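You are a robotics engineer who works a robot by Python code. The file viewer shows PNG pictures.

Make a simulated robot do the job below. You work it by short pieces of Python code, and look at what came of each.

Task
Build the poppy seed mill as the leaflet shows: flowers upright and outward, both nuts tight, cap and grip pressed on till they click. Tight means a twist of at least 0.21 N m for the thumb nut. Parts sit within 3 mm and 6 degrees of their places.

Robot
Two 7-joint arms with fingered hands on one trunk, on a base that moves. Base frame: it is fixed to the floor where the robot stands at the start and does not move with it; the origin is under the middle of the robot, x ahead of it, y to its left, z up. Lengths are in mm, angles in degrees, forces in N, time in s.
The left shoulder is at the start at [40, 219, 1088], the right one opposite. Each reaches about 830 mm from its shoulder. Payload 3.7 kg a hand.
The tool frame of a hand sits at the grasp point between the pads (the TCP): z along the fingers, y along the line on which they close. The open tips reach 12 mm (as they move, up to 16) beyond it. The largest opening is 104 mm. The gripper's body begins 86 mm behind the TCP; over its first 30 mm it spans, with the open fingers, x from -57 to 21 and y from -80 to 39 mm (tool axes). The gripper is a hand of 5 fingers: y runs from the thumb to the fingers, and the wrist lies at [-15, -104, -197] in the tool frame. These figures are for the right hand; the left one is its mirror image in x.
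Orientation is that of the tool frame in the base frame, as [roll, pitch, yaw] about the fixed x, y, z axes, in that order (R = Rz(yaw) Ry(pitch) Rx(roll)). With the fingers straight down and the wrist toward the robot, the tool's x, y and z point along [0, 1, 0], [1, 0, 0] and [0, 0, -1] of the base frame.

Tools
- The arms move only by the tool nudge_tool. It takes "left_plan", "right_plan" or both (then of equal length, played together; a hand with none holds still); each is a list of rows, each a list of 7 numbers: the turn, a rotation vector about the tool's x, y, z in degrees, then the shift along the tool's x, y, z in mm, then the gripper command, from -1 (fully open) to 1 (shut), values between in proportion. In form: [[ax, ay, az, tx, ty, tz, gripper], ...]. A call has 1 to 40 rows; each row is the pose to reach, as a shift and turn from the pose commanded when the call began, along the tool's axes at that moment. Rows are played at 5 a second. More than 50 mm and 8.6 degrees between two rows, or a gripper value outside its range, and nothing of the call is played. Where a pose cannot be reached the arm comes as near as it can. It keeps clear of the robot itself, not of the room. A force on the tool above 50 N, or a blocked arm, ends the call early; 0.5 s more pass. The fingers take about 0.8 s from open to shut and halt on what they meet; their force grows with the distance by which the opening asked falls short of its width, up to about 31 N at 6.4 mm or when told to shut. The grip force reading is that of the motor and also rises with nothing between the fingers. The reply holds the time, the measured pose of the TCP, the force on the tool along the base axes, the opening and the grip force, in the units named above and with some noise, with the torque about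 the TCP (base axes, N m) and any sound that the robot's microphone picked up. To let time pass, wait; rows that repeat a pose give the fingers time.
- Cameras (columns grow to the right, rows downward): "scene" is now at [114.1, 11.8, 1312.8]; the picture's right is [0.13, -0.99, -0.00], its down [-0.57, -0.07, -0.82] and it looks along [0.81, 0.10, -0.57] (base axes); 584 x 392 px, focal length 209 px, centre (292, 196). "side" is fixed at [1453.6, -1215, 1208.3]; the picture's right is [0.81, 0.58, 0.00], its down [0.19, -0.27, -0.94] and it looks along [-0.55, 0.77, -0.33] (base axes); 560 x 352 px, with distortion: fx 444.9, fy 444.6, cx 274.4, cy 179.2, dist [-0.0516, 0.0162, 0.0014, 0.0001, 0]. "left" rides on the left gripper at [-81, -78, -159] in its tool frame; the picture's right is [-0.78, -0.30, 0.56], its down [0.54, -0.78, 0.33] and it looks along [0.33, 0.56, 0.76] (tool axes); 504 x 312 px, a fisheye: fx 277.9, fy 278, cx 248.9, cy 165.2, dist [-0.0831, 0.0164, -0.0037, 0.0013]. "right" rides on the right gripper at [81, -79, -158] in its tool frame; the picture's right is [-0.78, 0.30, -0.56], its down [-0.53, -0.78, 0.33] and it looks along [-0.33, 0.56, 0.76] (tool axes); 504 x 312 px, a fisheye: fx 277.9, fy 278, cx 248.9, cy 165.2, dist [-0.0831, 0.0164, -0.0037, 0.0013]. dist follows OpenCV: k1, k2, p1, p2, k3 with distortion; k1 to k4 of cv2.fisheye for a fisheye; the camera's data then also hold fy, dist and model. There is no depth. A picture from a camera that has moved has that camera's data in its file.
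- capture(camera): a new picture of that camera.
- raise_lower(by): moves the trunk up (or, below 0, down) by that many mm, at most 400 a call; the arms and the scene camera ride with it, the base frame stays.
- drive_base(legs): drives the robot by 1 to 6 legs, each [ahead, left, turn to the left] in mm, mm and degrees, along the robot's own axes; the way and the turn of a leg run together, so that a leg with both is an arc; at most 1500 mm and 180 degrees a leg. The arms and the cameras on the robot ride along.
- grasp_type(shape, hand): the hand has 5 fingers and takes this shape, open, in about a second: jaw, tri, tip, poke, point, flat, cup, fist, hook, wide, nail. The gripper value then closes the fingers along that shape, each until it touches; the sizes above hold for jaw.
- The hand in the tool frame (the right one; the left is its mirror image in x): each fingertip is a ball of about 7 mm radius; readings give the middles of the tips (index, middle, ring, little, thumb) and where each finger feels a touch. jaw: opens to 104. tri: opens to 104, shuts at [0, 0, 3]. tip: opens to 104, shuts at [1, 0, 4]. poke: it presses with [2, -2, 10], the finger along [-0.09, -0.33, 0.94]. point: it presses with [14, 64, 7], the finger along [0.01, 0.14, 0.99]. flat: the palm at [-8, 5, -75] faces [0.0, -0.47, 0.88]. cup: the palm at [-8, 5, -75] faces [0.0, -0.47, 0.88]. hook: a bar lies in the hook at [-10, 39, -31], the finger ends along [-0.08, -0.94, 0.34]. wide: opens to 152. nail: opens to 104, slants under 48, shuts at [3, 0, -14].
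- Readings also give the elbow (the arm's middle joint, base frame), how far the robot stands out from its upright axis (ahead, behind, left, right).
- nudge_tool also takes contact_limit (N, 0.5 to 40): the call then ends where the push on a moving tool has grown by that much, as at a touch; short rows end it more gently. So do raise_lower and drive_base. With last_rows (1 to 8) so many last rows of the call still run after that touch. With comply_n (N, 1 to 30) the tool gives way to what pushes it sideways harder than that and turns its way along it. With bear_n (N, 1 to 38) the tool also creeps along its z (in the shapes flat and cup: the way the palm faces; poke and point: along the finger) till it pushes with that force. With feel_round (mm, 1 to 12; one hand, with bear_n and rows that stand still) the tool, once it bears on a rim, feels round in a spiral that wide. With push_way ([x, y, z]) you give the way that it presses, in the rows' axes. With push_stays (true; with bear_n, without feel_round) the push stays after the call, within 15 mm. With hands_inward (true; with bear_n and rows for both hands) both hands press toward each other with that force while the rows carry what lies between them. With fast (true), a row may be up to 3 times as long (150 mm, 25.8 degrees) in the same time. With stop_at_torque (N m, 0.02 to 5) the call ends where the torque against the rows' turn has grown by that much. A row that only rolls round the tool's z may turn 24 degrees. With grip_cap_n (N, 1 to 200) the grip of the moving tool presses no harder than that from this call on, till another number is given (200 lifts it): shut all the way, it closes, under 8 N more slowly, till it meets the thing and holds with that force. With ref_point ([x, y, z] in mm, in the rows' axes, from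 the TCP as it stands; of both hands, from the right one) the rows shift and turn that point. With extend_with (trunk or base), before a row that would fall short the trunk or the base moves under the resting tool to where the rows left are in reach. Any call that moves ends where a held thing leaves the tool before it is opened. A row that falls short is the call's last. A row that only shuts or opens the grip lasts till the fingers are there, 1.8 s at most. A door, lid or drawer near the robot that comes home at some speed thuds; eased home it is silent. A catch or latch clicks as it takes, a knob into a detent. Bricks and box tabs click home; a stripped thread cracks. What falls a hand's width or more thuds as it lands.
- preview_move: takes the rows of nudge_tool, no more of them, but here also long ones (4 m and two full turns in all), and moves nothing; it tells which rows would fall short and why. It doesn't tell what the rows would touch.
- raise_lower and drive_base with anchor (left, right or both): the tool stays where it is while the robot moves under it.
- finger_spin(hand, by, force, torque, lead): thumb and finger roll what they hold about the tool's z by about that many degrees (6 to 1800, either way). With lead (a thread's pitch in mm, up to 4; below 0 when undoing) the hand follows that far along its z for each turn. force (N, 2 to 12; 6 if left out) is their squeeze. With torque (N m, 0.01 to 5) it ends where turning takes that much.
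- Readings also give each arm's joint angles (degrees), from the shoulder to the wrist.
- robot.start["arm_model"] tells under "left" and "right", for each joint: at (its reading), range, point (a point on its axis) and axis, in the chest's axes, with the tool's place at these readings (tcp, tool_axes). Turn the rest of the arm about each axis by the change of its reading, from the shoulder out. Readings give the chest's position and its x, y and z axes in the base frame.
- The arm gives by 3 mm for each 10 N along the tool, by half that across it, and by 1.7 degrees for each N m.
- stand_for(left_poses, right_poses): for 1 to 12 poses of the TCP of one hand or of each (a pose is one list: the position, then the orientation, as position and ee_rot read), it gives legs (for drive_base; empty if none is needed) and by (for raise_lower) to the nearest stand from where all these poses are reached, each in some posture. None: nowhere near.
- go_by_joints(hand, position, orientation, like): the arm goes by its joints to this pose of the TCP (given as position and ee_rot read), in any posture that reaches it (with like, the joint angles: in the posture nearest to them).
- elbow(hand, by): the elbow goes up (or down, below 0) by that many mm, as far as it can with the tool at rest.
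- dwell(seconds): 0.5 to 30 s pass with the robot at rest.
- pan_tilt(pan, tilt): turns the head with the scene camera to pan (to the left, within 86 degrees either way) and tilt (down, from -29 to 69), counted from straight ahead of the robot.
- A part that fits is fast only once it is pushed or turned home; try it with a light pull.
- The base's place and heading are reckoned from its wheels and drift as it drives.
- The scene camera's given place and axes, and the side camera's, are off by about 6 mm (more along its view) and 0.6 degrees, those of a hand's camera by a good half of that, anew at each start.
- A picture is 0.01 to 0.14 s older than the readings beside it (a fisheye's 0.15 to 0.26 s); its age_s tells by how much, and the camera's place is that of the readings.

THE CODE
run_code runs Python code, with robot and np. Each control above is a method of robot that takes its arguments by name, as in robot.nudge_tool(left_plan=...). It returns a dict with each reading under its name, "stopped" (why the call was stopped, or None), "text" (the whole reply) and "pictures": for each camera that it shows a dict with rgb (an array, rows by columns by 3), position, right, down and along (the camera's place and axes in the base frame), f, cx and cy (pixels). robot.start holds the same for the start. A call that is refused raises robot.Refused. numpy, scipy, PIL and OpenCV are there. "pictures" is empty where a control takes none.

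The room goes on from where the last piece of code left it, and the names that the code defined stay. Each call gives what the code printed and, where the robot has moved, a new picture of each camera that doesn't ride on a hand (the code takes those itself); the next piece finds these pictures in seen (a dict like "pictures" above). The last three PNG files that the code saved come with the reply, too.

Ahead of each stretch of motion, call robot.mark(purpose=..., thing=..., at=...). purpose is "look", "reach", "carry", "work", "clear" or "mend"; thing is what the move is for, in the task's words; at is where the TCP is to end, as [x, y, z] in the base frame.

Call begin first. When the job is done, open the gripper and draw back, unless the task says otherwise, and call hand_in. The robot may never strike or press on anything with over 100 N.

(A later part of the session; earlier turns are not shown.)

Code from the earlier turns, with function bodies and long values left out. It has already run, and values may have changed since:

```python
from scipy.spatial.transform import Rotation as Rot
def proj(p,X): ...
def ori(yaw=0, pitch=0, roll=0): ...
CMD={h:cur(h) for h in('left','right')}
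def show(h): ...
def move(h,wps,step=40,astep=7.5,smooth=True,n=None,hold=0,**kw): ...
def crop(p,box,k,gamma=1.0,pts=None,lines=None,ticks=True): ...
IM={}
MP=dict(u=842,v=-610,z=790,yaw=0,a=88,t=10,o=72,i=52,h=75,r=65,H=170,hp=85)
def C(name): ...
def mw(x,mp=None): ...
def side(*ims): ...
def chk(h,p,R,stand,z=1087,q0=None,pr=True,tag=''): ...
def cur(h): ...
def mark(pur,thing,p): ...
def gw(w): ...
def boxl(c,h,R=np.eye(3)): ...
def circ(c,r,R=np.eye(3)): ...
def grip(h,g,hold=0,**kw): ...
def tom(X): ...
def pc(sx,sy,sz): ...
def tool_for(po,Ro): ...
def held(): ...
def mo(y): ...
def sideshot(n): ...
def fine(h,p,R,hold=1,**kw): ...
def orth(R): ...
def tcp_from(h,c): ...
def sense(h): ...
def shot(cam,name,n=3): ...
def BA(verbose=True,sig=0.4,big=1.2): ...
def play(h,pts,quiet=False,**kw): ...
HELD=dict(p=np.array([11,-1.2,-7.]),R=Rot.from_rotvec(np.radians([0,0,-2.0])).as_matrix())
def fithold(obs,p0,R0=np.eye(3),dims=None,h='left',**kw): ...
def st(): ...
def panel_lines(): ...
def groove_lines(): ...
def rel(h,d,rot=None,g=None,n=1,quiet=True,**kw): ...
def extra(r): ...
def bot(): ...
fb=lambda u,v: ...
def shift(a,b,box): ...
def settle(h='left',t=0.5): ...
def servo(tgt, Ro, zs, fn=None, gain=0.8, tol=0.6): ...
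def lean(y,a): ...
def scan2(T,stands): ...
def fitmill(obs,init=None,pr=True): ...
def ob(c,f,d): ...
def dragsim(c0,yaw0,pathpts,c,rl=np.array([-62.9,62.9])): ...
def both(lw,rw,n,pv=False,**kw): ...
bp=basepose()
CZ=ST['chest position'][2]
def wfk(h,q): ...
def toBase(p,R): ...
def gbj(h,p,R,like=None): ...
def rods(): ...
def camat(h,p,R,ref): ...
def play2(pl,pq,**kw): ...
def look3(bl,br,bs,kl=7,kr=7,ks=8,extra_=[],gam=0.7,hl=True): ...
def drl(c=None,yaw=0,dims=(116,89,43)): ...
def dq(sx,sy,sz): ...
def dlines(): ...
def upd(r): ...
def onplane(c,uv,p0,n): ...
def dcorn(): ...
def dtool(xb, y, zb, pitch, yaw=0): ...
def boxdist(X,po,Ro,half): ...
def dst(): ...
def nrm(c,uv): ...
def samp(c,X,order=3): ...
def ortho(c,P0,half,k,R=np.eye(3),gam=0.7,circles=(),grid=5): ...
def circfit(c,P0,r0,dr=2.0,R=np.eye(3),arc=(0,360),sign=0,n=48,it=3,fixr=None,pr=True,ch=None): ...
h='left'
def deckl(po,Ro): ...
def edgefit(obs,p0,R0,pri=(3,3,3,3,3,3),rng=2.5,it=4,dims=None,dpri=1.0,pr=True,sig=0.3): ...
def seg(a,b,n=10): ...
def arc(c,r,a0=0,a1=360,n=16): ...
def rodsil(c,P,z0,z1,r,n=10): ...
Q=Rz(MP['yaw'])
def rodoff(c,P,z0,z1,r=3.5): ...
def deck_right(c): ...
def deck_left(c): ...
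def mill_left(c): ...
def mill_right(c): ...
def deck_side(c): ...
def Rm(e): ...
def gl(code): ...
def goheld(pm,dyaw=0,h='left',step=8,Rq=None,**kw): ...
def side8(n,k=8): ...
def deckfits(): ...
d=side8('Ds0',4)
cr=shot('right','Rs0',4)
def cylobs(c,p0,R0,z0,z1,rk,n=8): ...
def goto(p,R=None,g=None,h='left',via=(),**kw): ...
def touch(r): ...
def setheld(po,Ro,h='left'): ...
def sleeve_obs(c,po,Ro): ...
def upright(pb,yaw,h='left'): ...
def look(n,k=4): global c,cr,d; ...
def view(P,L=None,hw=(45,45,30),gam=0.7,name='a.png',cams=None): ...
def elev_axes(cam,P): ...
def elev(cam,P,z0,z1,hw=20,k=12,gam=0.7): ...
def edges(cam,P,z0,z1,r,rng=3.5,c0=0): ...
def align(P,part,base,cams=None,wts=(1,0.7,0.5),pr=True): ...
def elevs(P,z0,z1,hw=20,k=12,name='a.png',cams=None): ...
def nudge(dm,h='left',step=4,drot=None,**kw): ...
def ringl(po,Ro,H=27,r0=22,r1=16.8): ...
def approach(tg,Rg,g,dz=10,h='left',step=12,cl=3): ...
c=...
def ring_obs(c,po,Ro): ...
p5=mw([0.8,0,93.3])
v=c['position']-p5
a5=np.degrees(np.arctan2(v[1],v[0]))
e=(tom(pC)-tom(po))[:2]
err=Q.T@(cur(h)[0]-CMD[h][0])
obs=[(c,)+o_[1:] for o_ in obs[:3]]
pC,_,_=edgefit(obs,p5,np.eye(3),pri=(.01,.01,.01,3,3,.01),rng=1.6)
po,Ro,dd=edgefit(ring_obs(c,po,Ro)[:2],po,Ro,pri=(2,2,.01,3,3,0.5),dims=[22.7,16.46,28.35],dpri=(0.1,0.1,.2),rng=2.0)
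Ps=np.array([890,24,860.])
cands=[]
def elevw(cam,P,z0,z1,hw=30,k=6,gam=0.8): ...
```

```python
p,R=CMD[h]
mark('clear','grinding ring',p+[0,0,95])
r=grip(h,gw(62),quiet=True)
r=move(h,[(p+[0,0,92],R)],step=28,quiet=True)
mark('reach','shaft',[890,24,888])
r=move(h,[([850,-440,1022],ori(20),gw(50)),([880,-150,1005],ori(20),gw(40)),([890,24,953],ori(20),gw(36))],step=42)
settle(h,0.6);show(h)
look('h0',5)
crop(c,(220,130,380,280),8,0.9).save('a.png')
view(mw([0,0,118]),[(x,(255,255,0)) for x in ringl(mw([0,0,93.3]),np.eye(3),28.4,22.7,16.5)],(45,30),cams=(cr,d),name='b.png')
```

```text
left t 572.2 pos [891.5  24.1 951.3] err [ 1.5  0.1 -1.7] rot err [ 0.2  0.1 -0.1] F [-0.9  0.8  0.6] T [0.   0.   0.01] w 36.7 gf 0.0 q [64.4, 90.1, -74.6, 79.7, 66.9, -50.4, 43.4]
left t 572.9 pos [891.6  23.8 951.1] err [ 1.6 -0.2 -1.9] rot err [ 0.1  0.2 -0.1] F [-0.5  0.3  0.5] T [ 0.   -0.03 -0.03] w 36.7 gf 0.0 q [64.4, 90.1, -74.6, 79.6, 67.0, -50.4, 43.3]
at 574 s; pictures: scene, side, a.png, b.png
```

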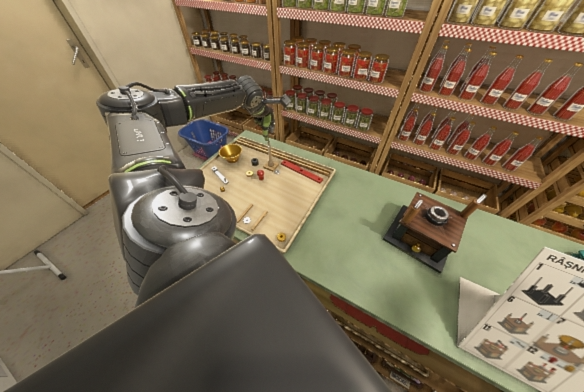

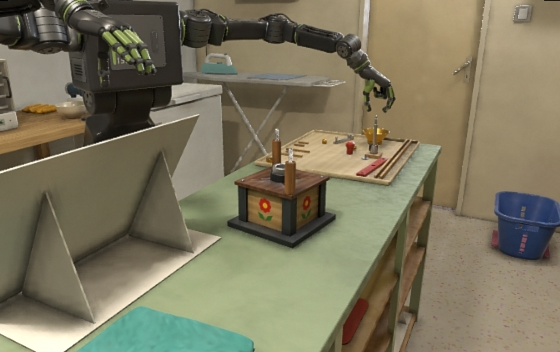

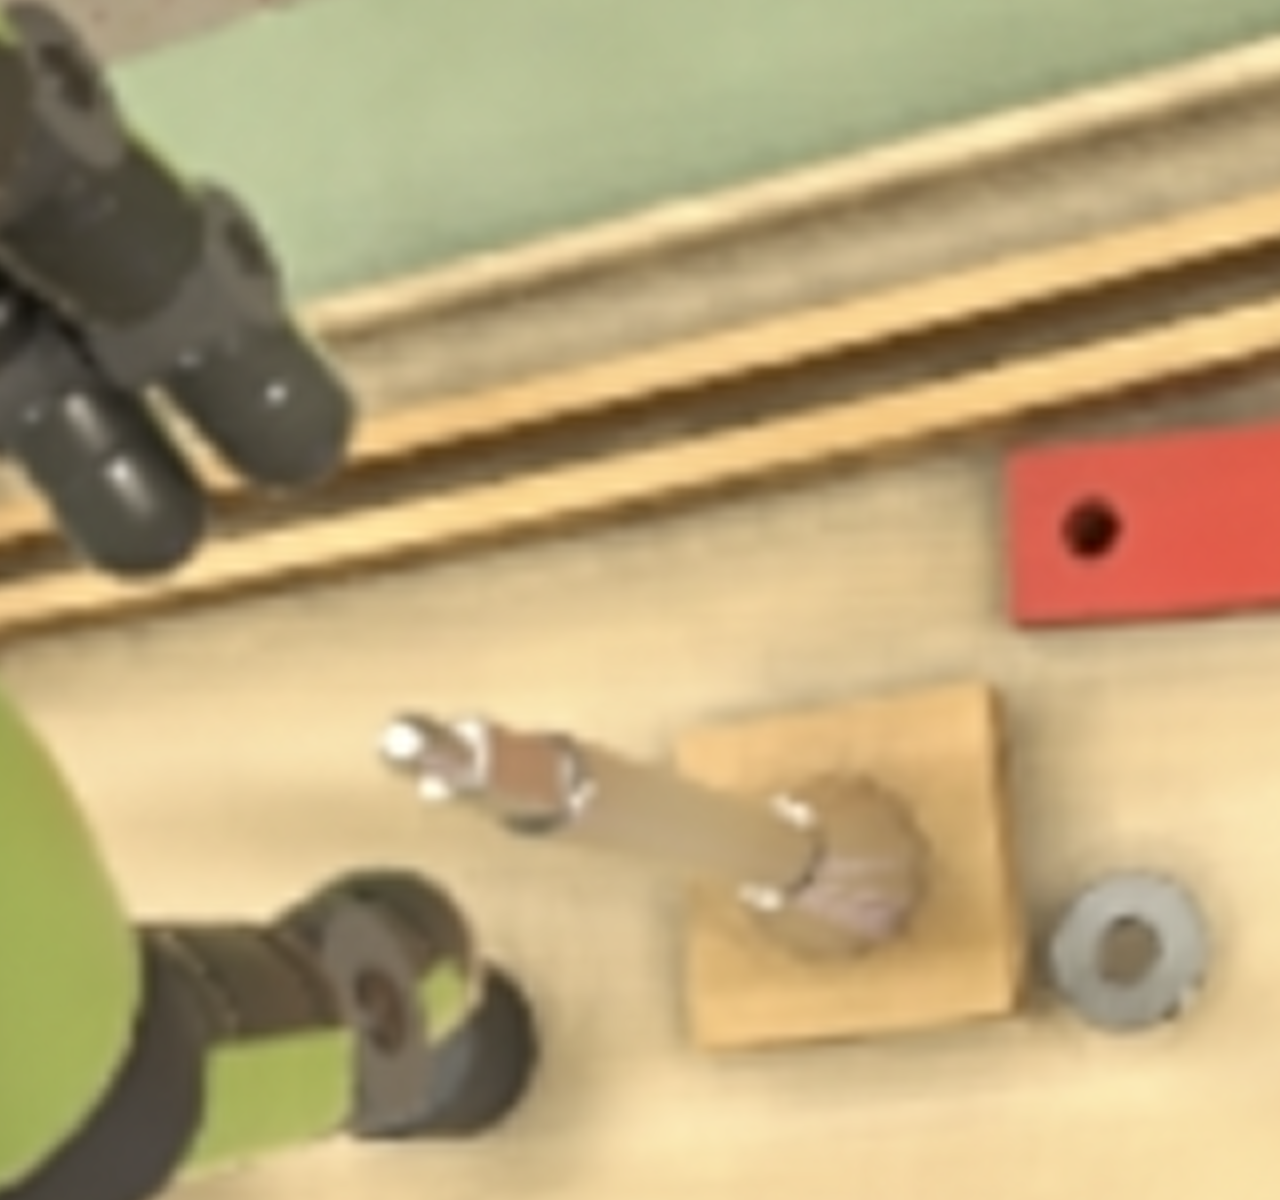

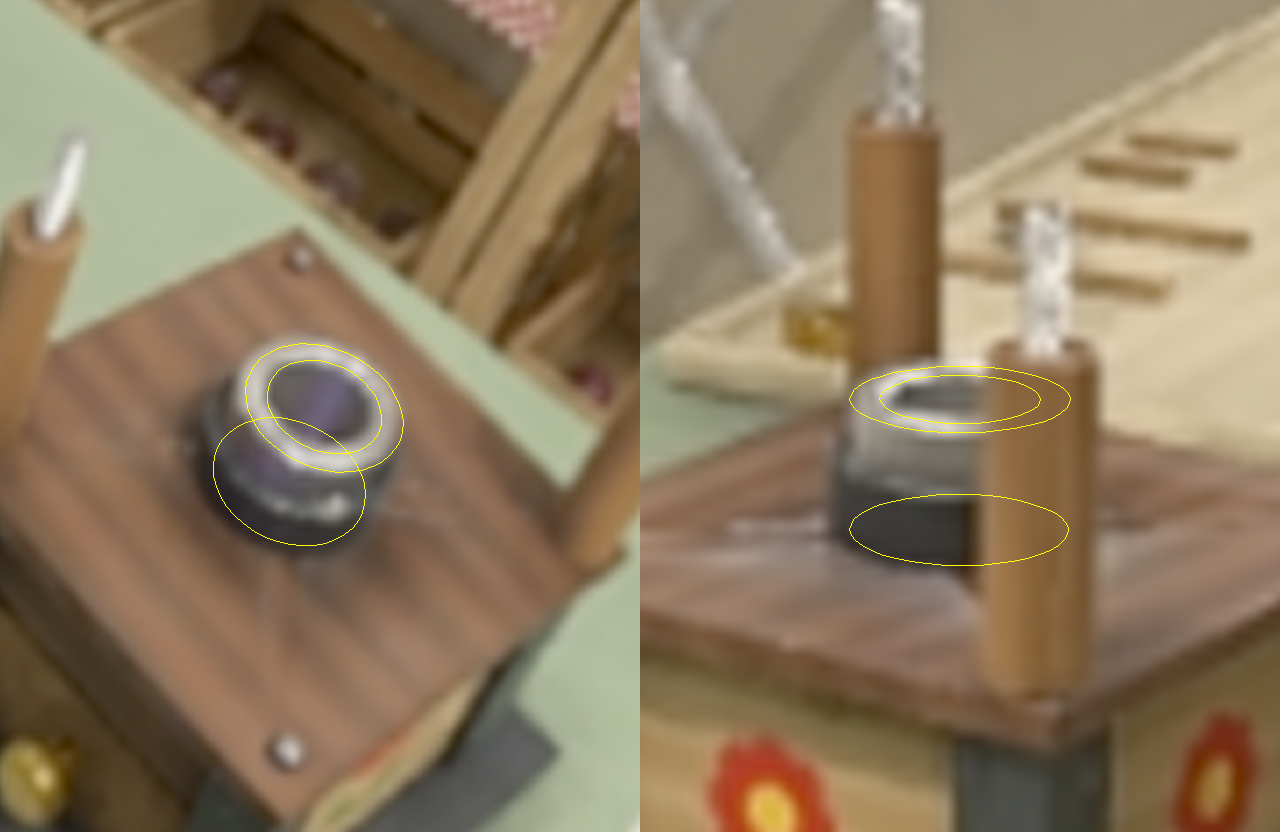

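```python
c=shot('left','Lh0',8)
ims=[ortho(c,[890,24,918.8],12,26,gam=1.3,grid=2),ortho(c,[890,24,898.8],12,26,gam=1.3,grid=2),ortho(c,[890,24,799],32,10,gam=1.3,grid=5)]
side(*ims).save('a.png')
side(elevw(c,(890,24),780,945,hw=20,k=8,gam=1.2),crop(c,(262,210,302,245),30,1.3)).save('b.png')
print(c['position']-[890,24,900])
```

```text
[ -43.52726998 -102.77361298  209.0061868 ]
at 577 s; pictures: a.png, b.png
```

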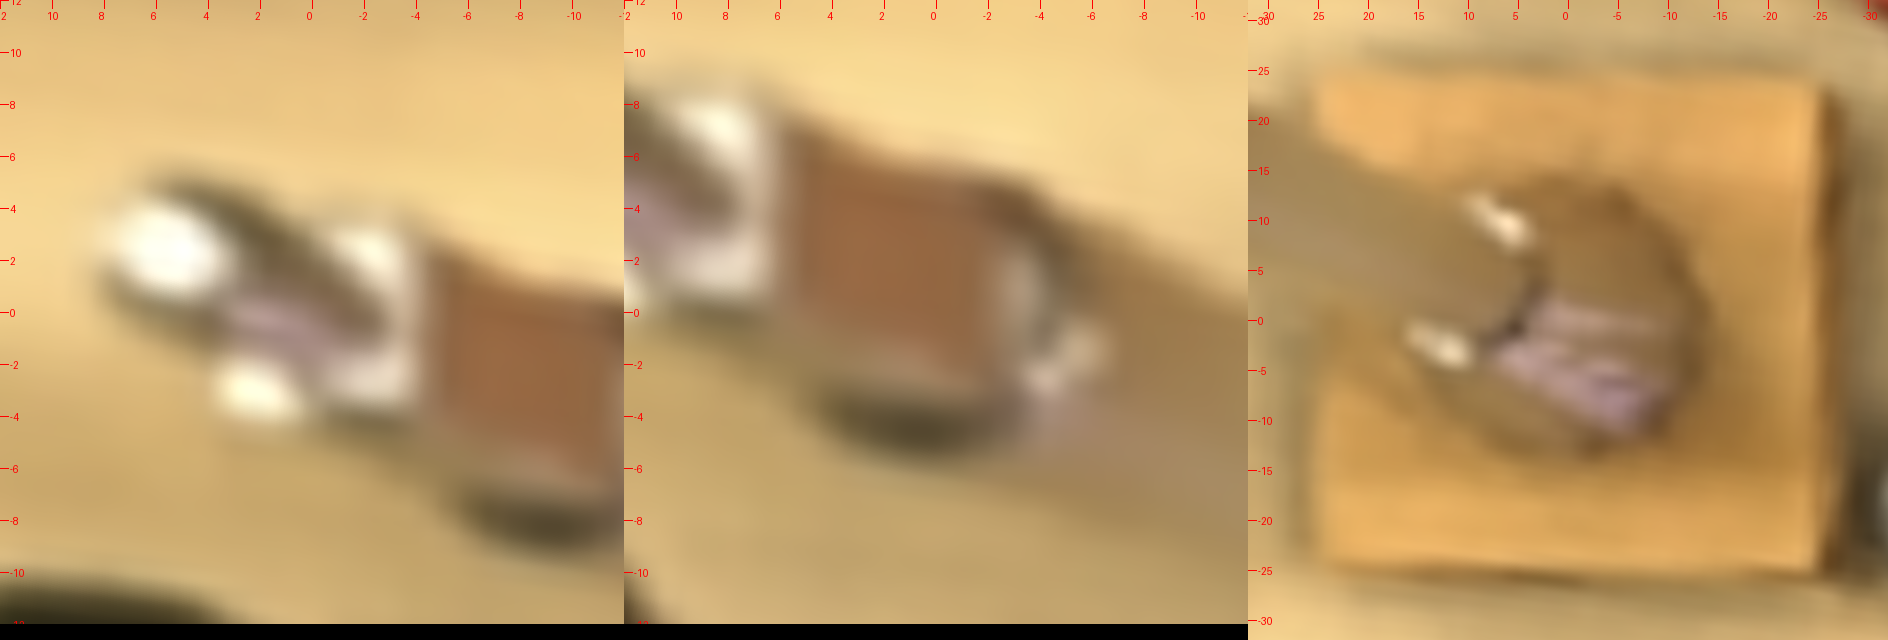

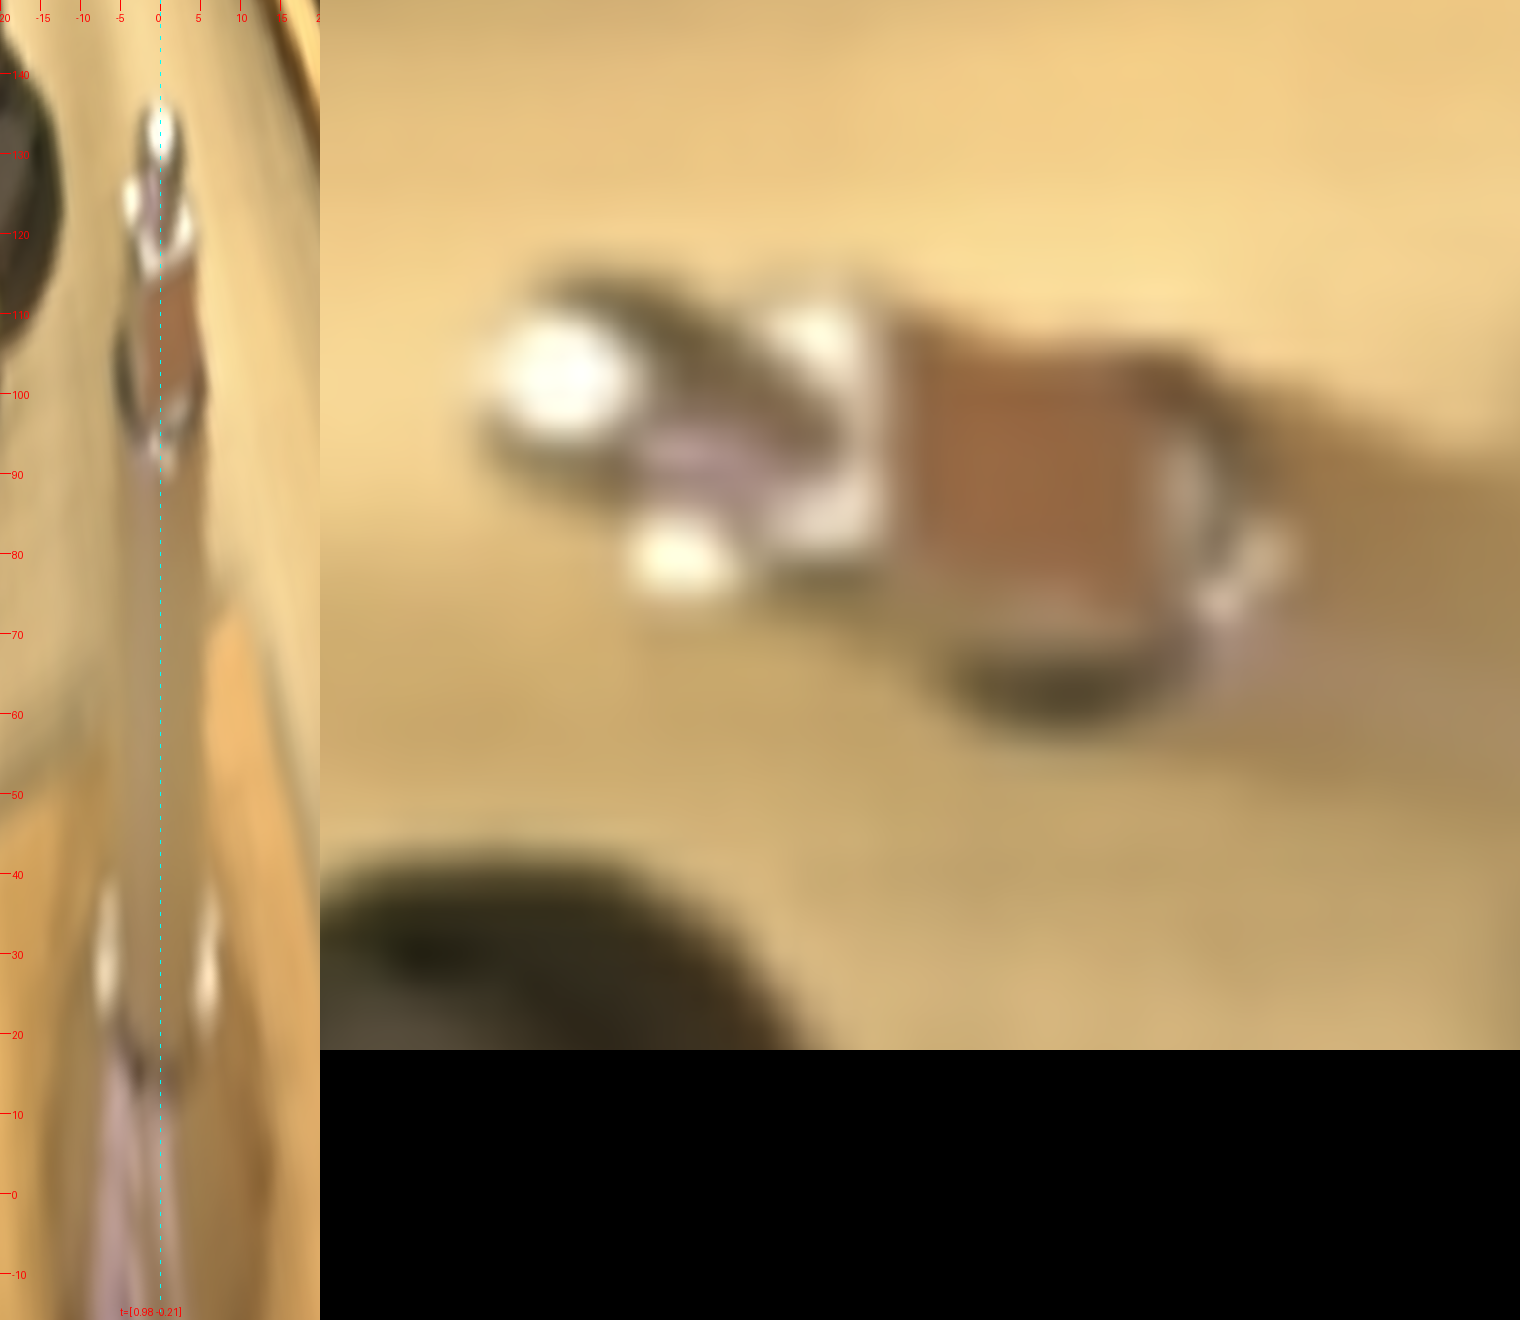

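```python
pH=np.array([889.8,24.0,799.0])   # cone's bottom
Rg=ori(20);tg=np.array([pH[0],pH[1],888.0])-1.0*Rg[:,1]
r=approach(tg,Rg,gw(32),dz=12);print('off',(cur(h)[0]-tg).round(1))
c=shot('left','Lh1',3)
def shl(po,Ro): 
    f=lambda z:po+Ro@[0,0,z]
    return [circ(f(0),14.3,Ro),circ(f(29),8,Ro),circ(f(100),5.5,Ro),circ(f(-10),4,Ro),[f(-10),f(131)]]+boxl(f(110),[3.9,3.9,10],Ro)
crop(c,(190,140,350,280),8,0.9,lines=shl(pH,np.eye(3))).save('a.png')
```

```text
miss [ 1.4 -0.5  0.3]
left t 582.7 pos [888.9  22.7 888.9] err [ 2.6 -1.5 -0.7] rot err [-0.2  0.1 -0.2] F [ 0.2 -0.5  0.5] T [-0.01 -0.01  0.02] w 33.5 gf 0.0 q [57.8, 87.6, -78.9, 77.2, 64.6, -40.3, 49.4]
off [ 0.  -1.   0.9]
at 583 s; pictures: scene, side, a.png
```

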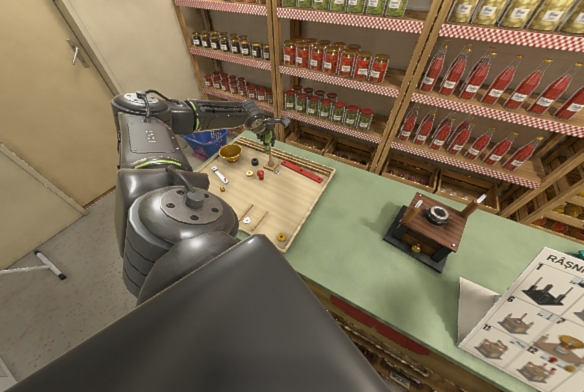

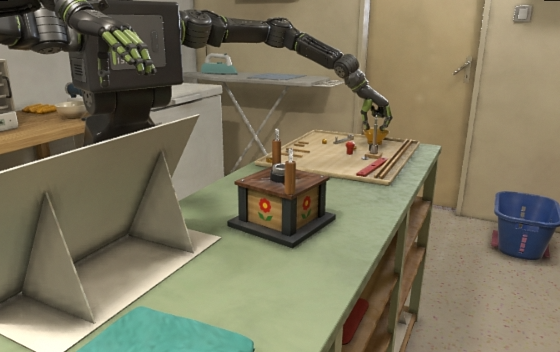

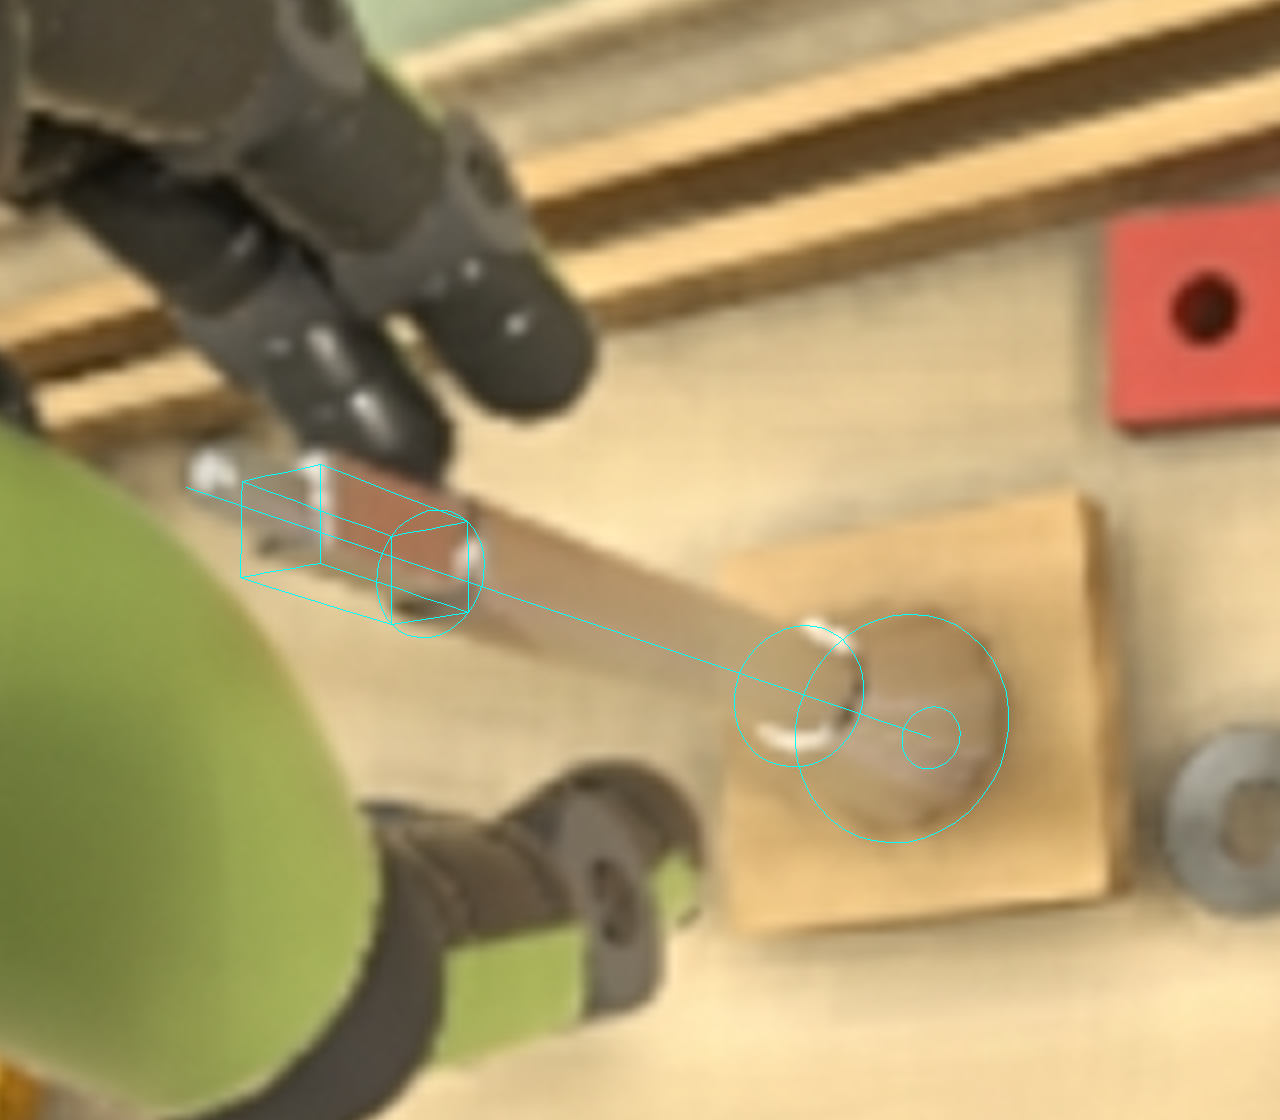

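```python
pH=np.array([891.0,24.4,799.0])
r=grip(h,1,hold=1,grip_cap_n=10);touch(r)
p2,R2=cur(h);HELD.update(p=R2.T@(pH-p2),R=R2.T);print(HELD['p'])
c=shot('left','Lh2',2);a0=crop(c,(190,140,350,280),6,0.9,lines=shl(pH,np.eye(3)))
mark('carry','shaft',mw([0,0,93.3+90]))
p,R=CMD[h]
r=move(h,[(p+[0,0,18],R)],step=4,contact_limit=8);touch(r)
c=shot('left','Lh3',3);d=side8('Dh3',4)
side(a0,crop(c,(190,140,350,280),6,0.9,lines=shl(*held()))).save('a.png')
elevw(d,(890,24),770,945,hw=36).save('b.png')
```

```text
left t 587.0 pos [888.5  22.6 888.6] err [ 2.3 -1.6 -1. ] rot err [-0.3  0.2 -0.2] F [0.3 1.6 0.5] T [ 0.03 -0.02 -0.03] w 3.8 gf 7.5 q [57.9, 87.5, -78.9, 76.9, 64.6, -40.3, 49.3]
['left_touch: [[-5.7, 4.9, 4.8], [3.9, 3.2, 6.2], -, -, [-0.9, -6.2, 2.9]]'] [[-8.7, 8.5, 4.4], [8.6, 4.8, 4.3], [0.6, -10.9, 2.3]]
[ 1.40401762  3.18211667 89.58215879]
left t 588.8 pos [887.6  22.8 907. ] err [ 1.3 -1.4 -0.6] rot err [-0.2  0.1 -0.2] F [-0.1  0.6 -2.5] T [ 0.01  0.03 -0.01] w 3.3 gf 10.2 q [59.0, 89.0, -77.3, 78.8, 65.3, -42.9, 48.0]
['left_touch: [[-6.3, 5.4, 4.1], [4.2, 2.2, 3.2], -, -, [-0.8, -4.0, 2.0]]'] [[-8.7, 8.5, 4.4], [8.8, 4.1, 2.7], [-0.3, -9.6, 1.8]]
at 589 s; pictures: scene, side, a.png, b.png
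```

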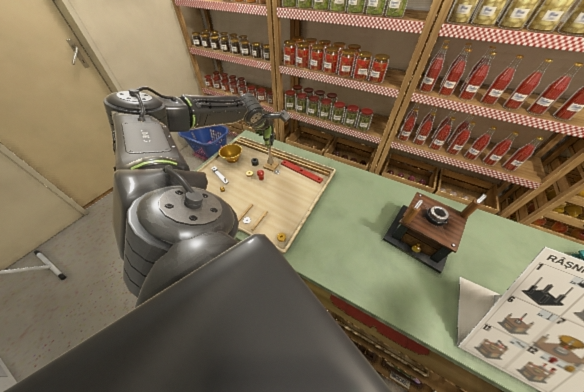

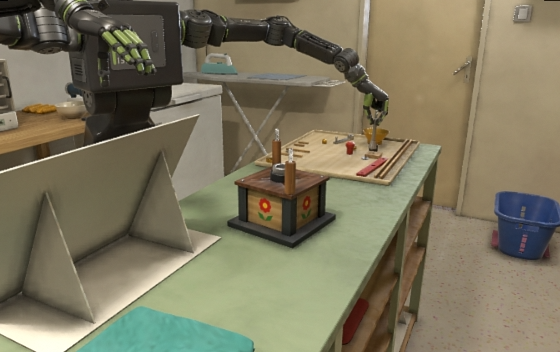

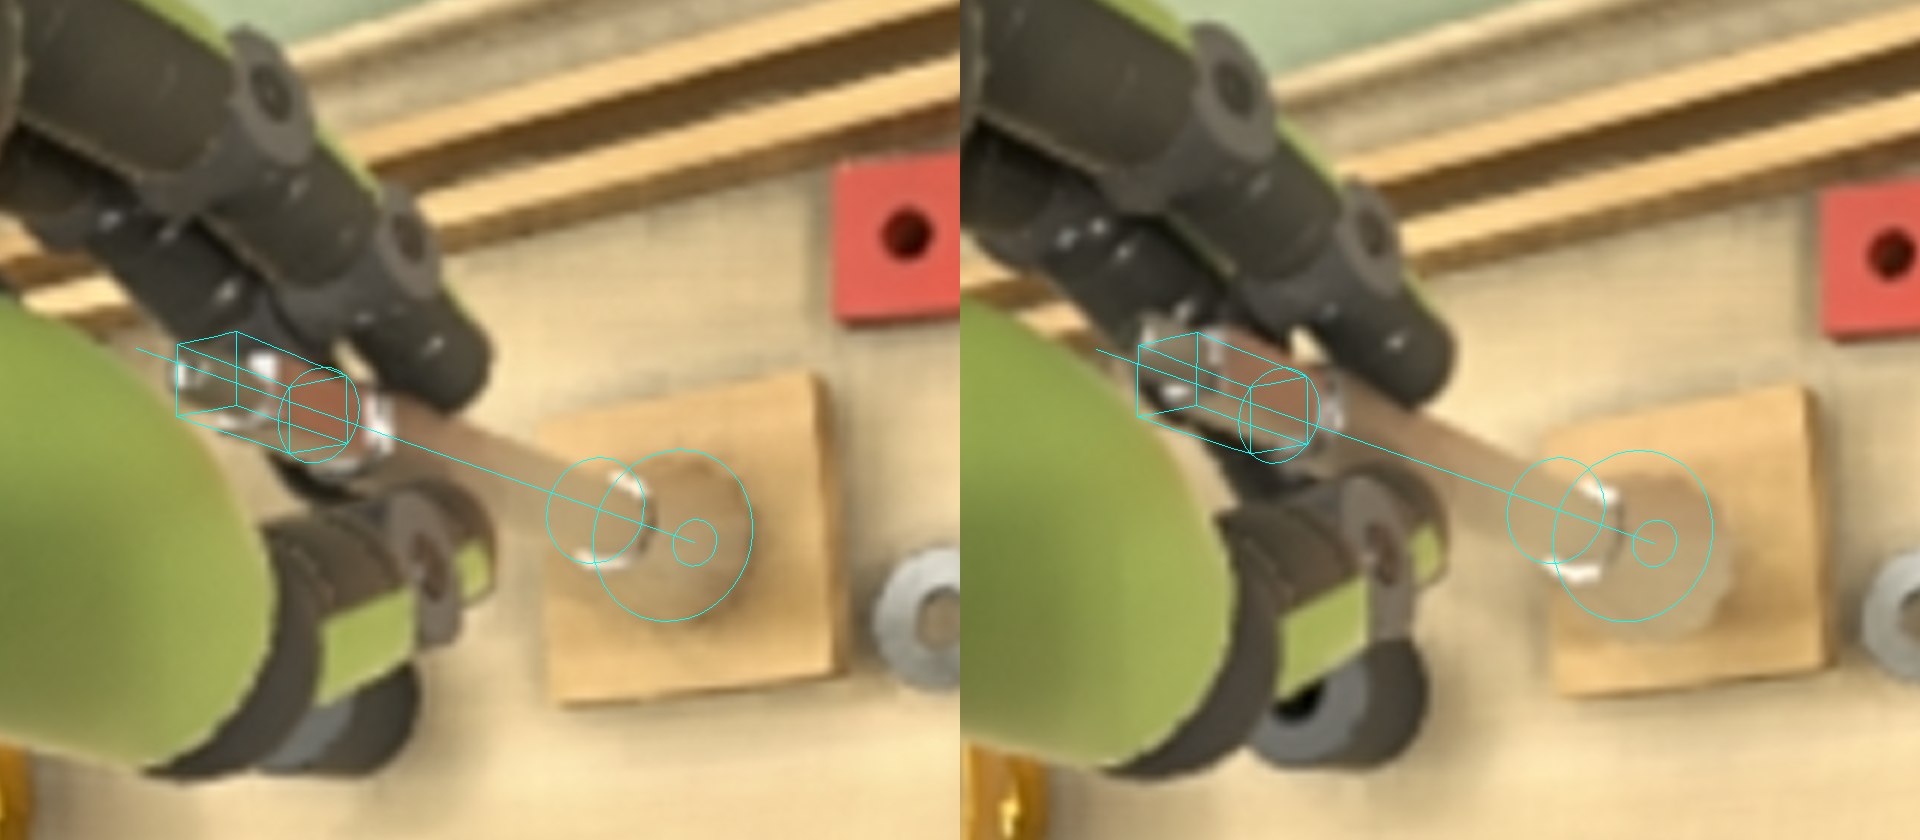

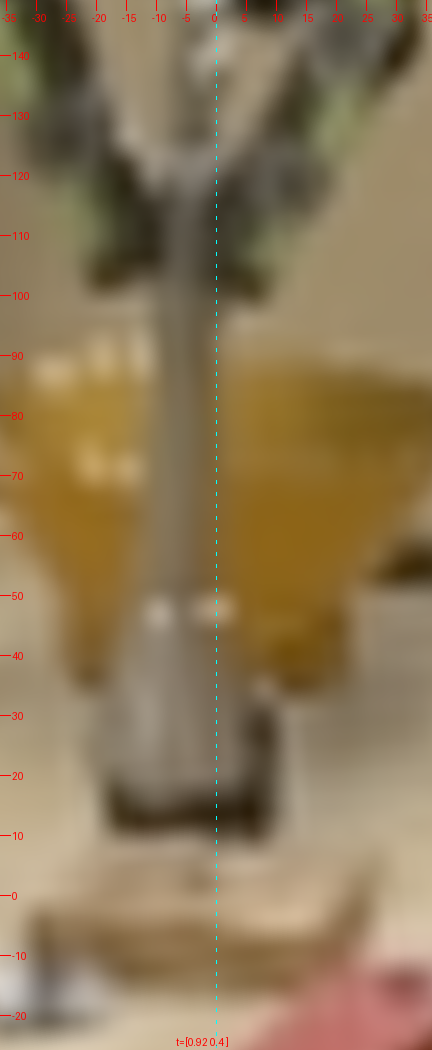

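```python
p,R=cur(h)
HELD.update(p=np.array([-1.0,-2.0,90.0]),R=R.T)
pt,Rt=upright(mw([0.3,0.3,146]),10);print(pt)
r=move(h,[([888,15,990],ori(20)),([875,-150,1080],ori(16)),([850,-430,1108],Rt),([pt[0],pt[1]+6,1105],Rt),([pt[0],pt[1],1075],Rt)],step=30,quiet=True)
r=move(h,[(pt,Rt)],step=8,contact_limit=3)
r=settle(h,0.6);touch(r)
look('h4',4)
po,Ro=held()
view(mw([0,0,185]),shl(po,Ro),(70,55,40),name='b.png')
elevs((0,0),100,260,hw=30,k=8)
```

```text
[ 836.93649875 -592.9225732  1031.76476638]
left t 599.6 pos [ 837.9 -594.3 1030.9] err [ 0.9 -1.4 -0.8] rot err [-0.1  0.1 -0.4] F [ 0.2 -0.5 -1.5] T [-0.01 -0.01  0.02] w 2.4 gf 10.5 q [83.9, 13.9, -74.9, 74.3, 42.8, -99.5, 84.6]
['left_touch: [[-4.8, 6.3, 3.5], [4.9, 1.6, 4.0], -, -, [-1.4, -3.9, 2.9]]'] [[-8.7, 8.5, 4.4], [9.3, 1.8, 3.6], [-0.1, -8.4, 1.8]]
at 602 s; pictures: scene, side, b.png, a.png
```

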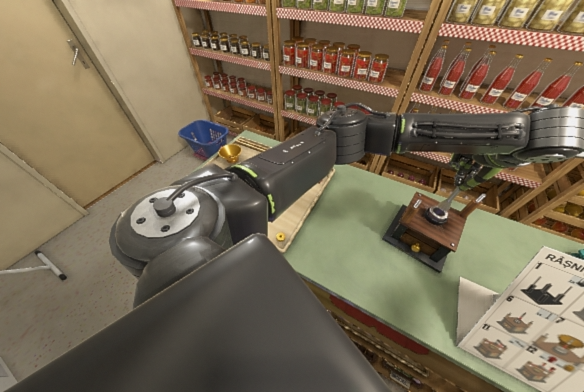

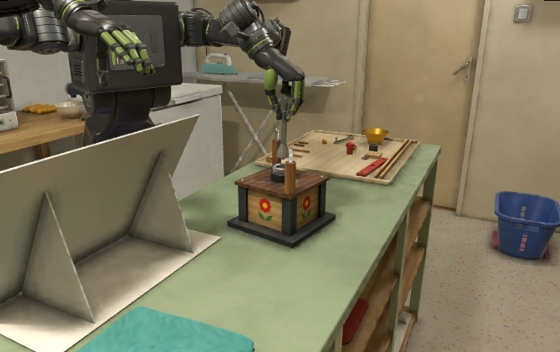

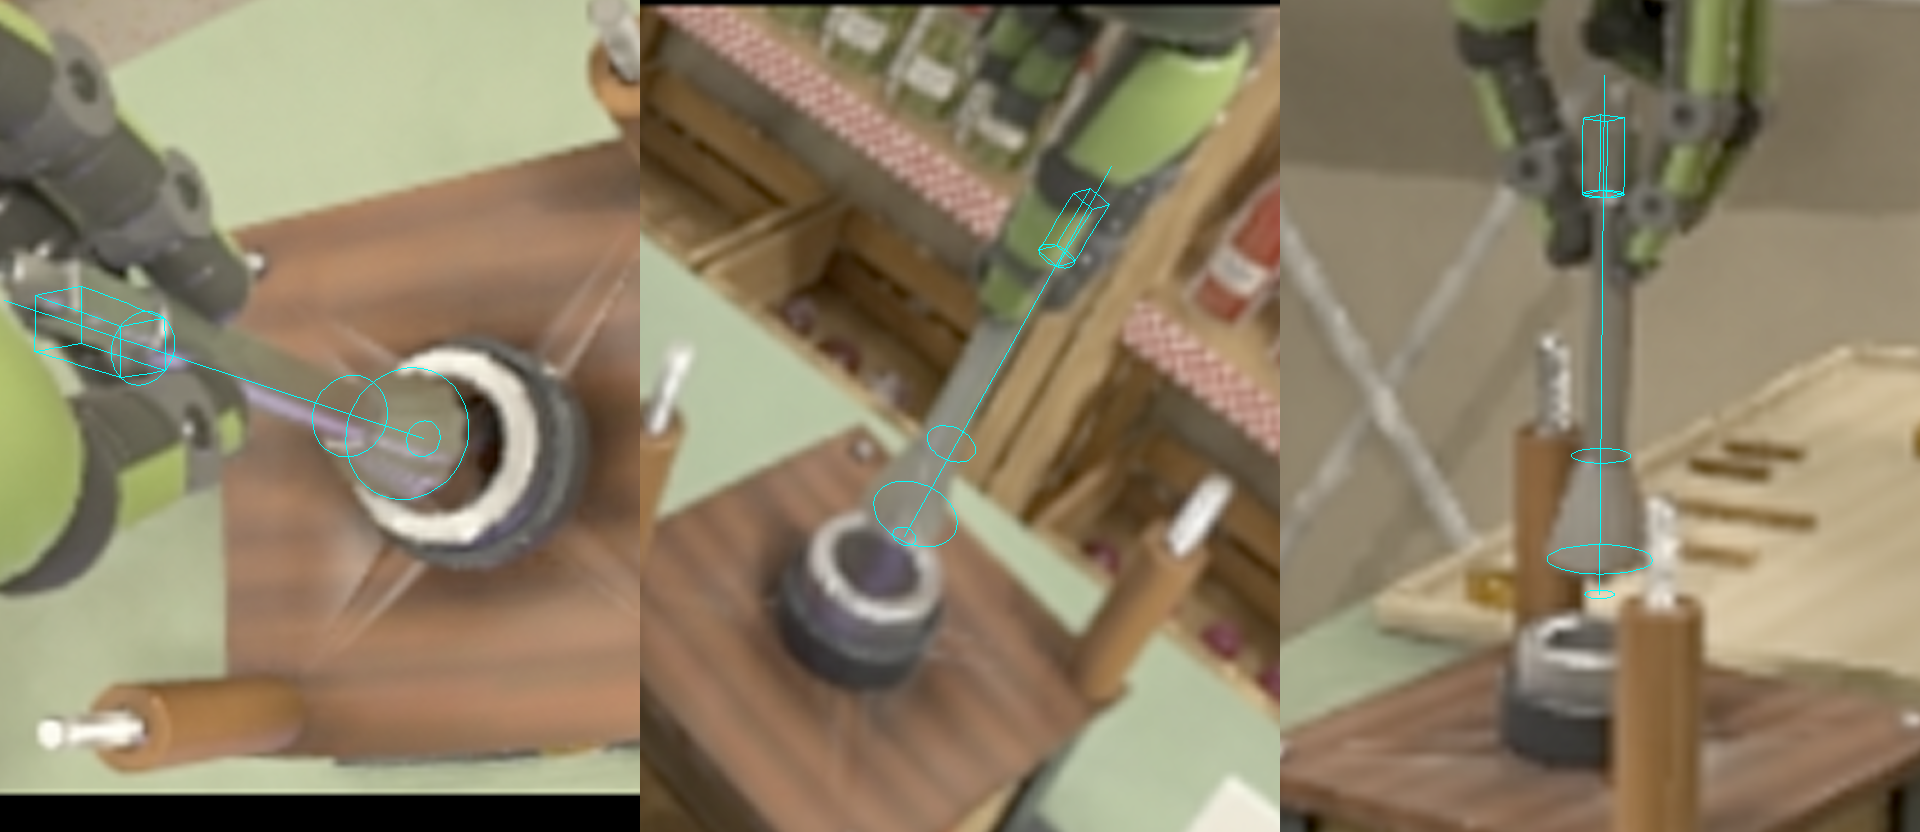

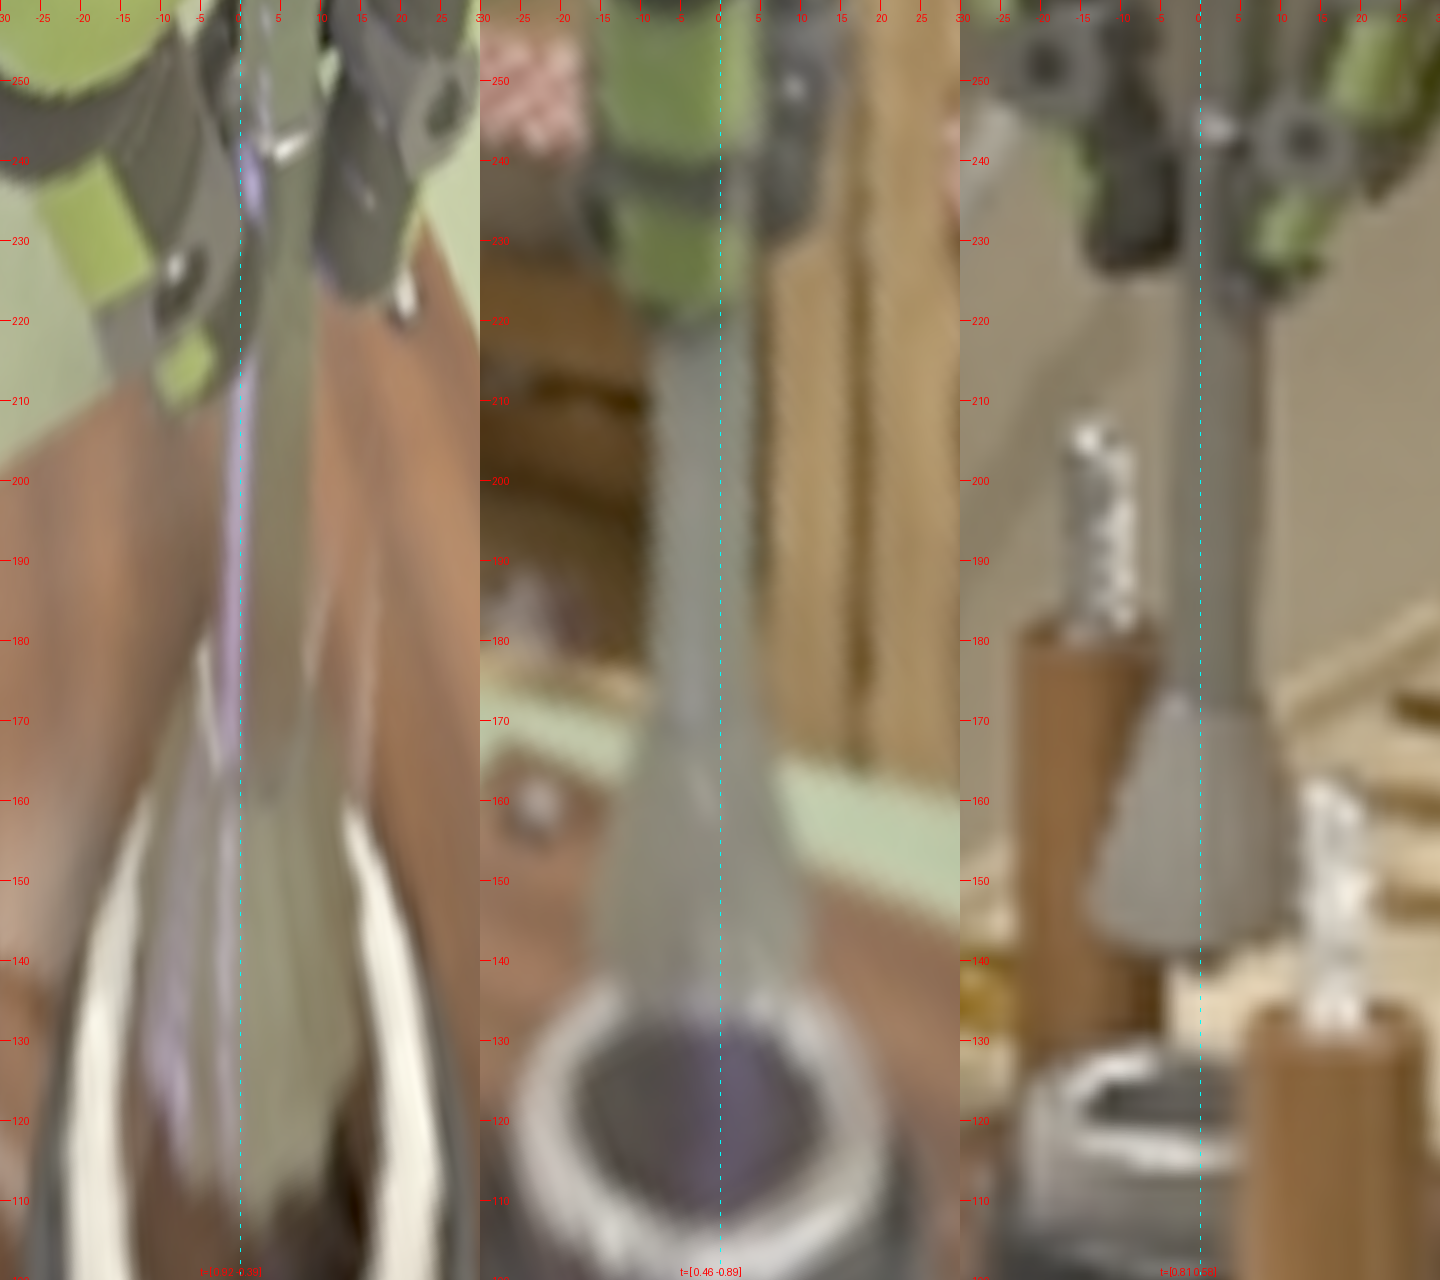

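```python
ax=np.array([0.04,0.018,1]);ax/=np.linalg.norm(ax);v=np.cross([0,0,1],ax)
Ro=Q@Rot.from_rotvec(v).as_matrix();po=mw([0.9,0.9,144.3])
setheld(po,Ro)
crop(c,(205,170,275,230),14,0.8,lines=shl(po,Ro)).save('b.png')
r=goheld([1.2,0.9,128],step=5,contact_limit=2)
r=settle(h,0.5)
look('h5',3)
po,Ro=held();print(tom(po))
elevs((0,0),90,250,hw=30,k=8)
```

```text
held [ 1.17 -1.54 91.13] axis in tool [-0.004  0.041 -0.999]
left t 604.7 pos [ 834.3 -593.4 1015.9] err [1.  0.5 0.5] rot err [ 0.2  0.2 -0.3] F [-0.1  0.3 -0.9] T [-0.01 -0.02 -0.01] w 1.6 gf 10.0 q [82.2, 14.0, -77.5, 76.3, 40.2, -98.8, 87.5]
[  0.80477352   3.43679579 129.47390987]
at 606 s; pictures: scene, side, b.png, a.png
```

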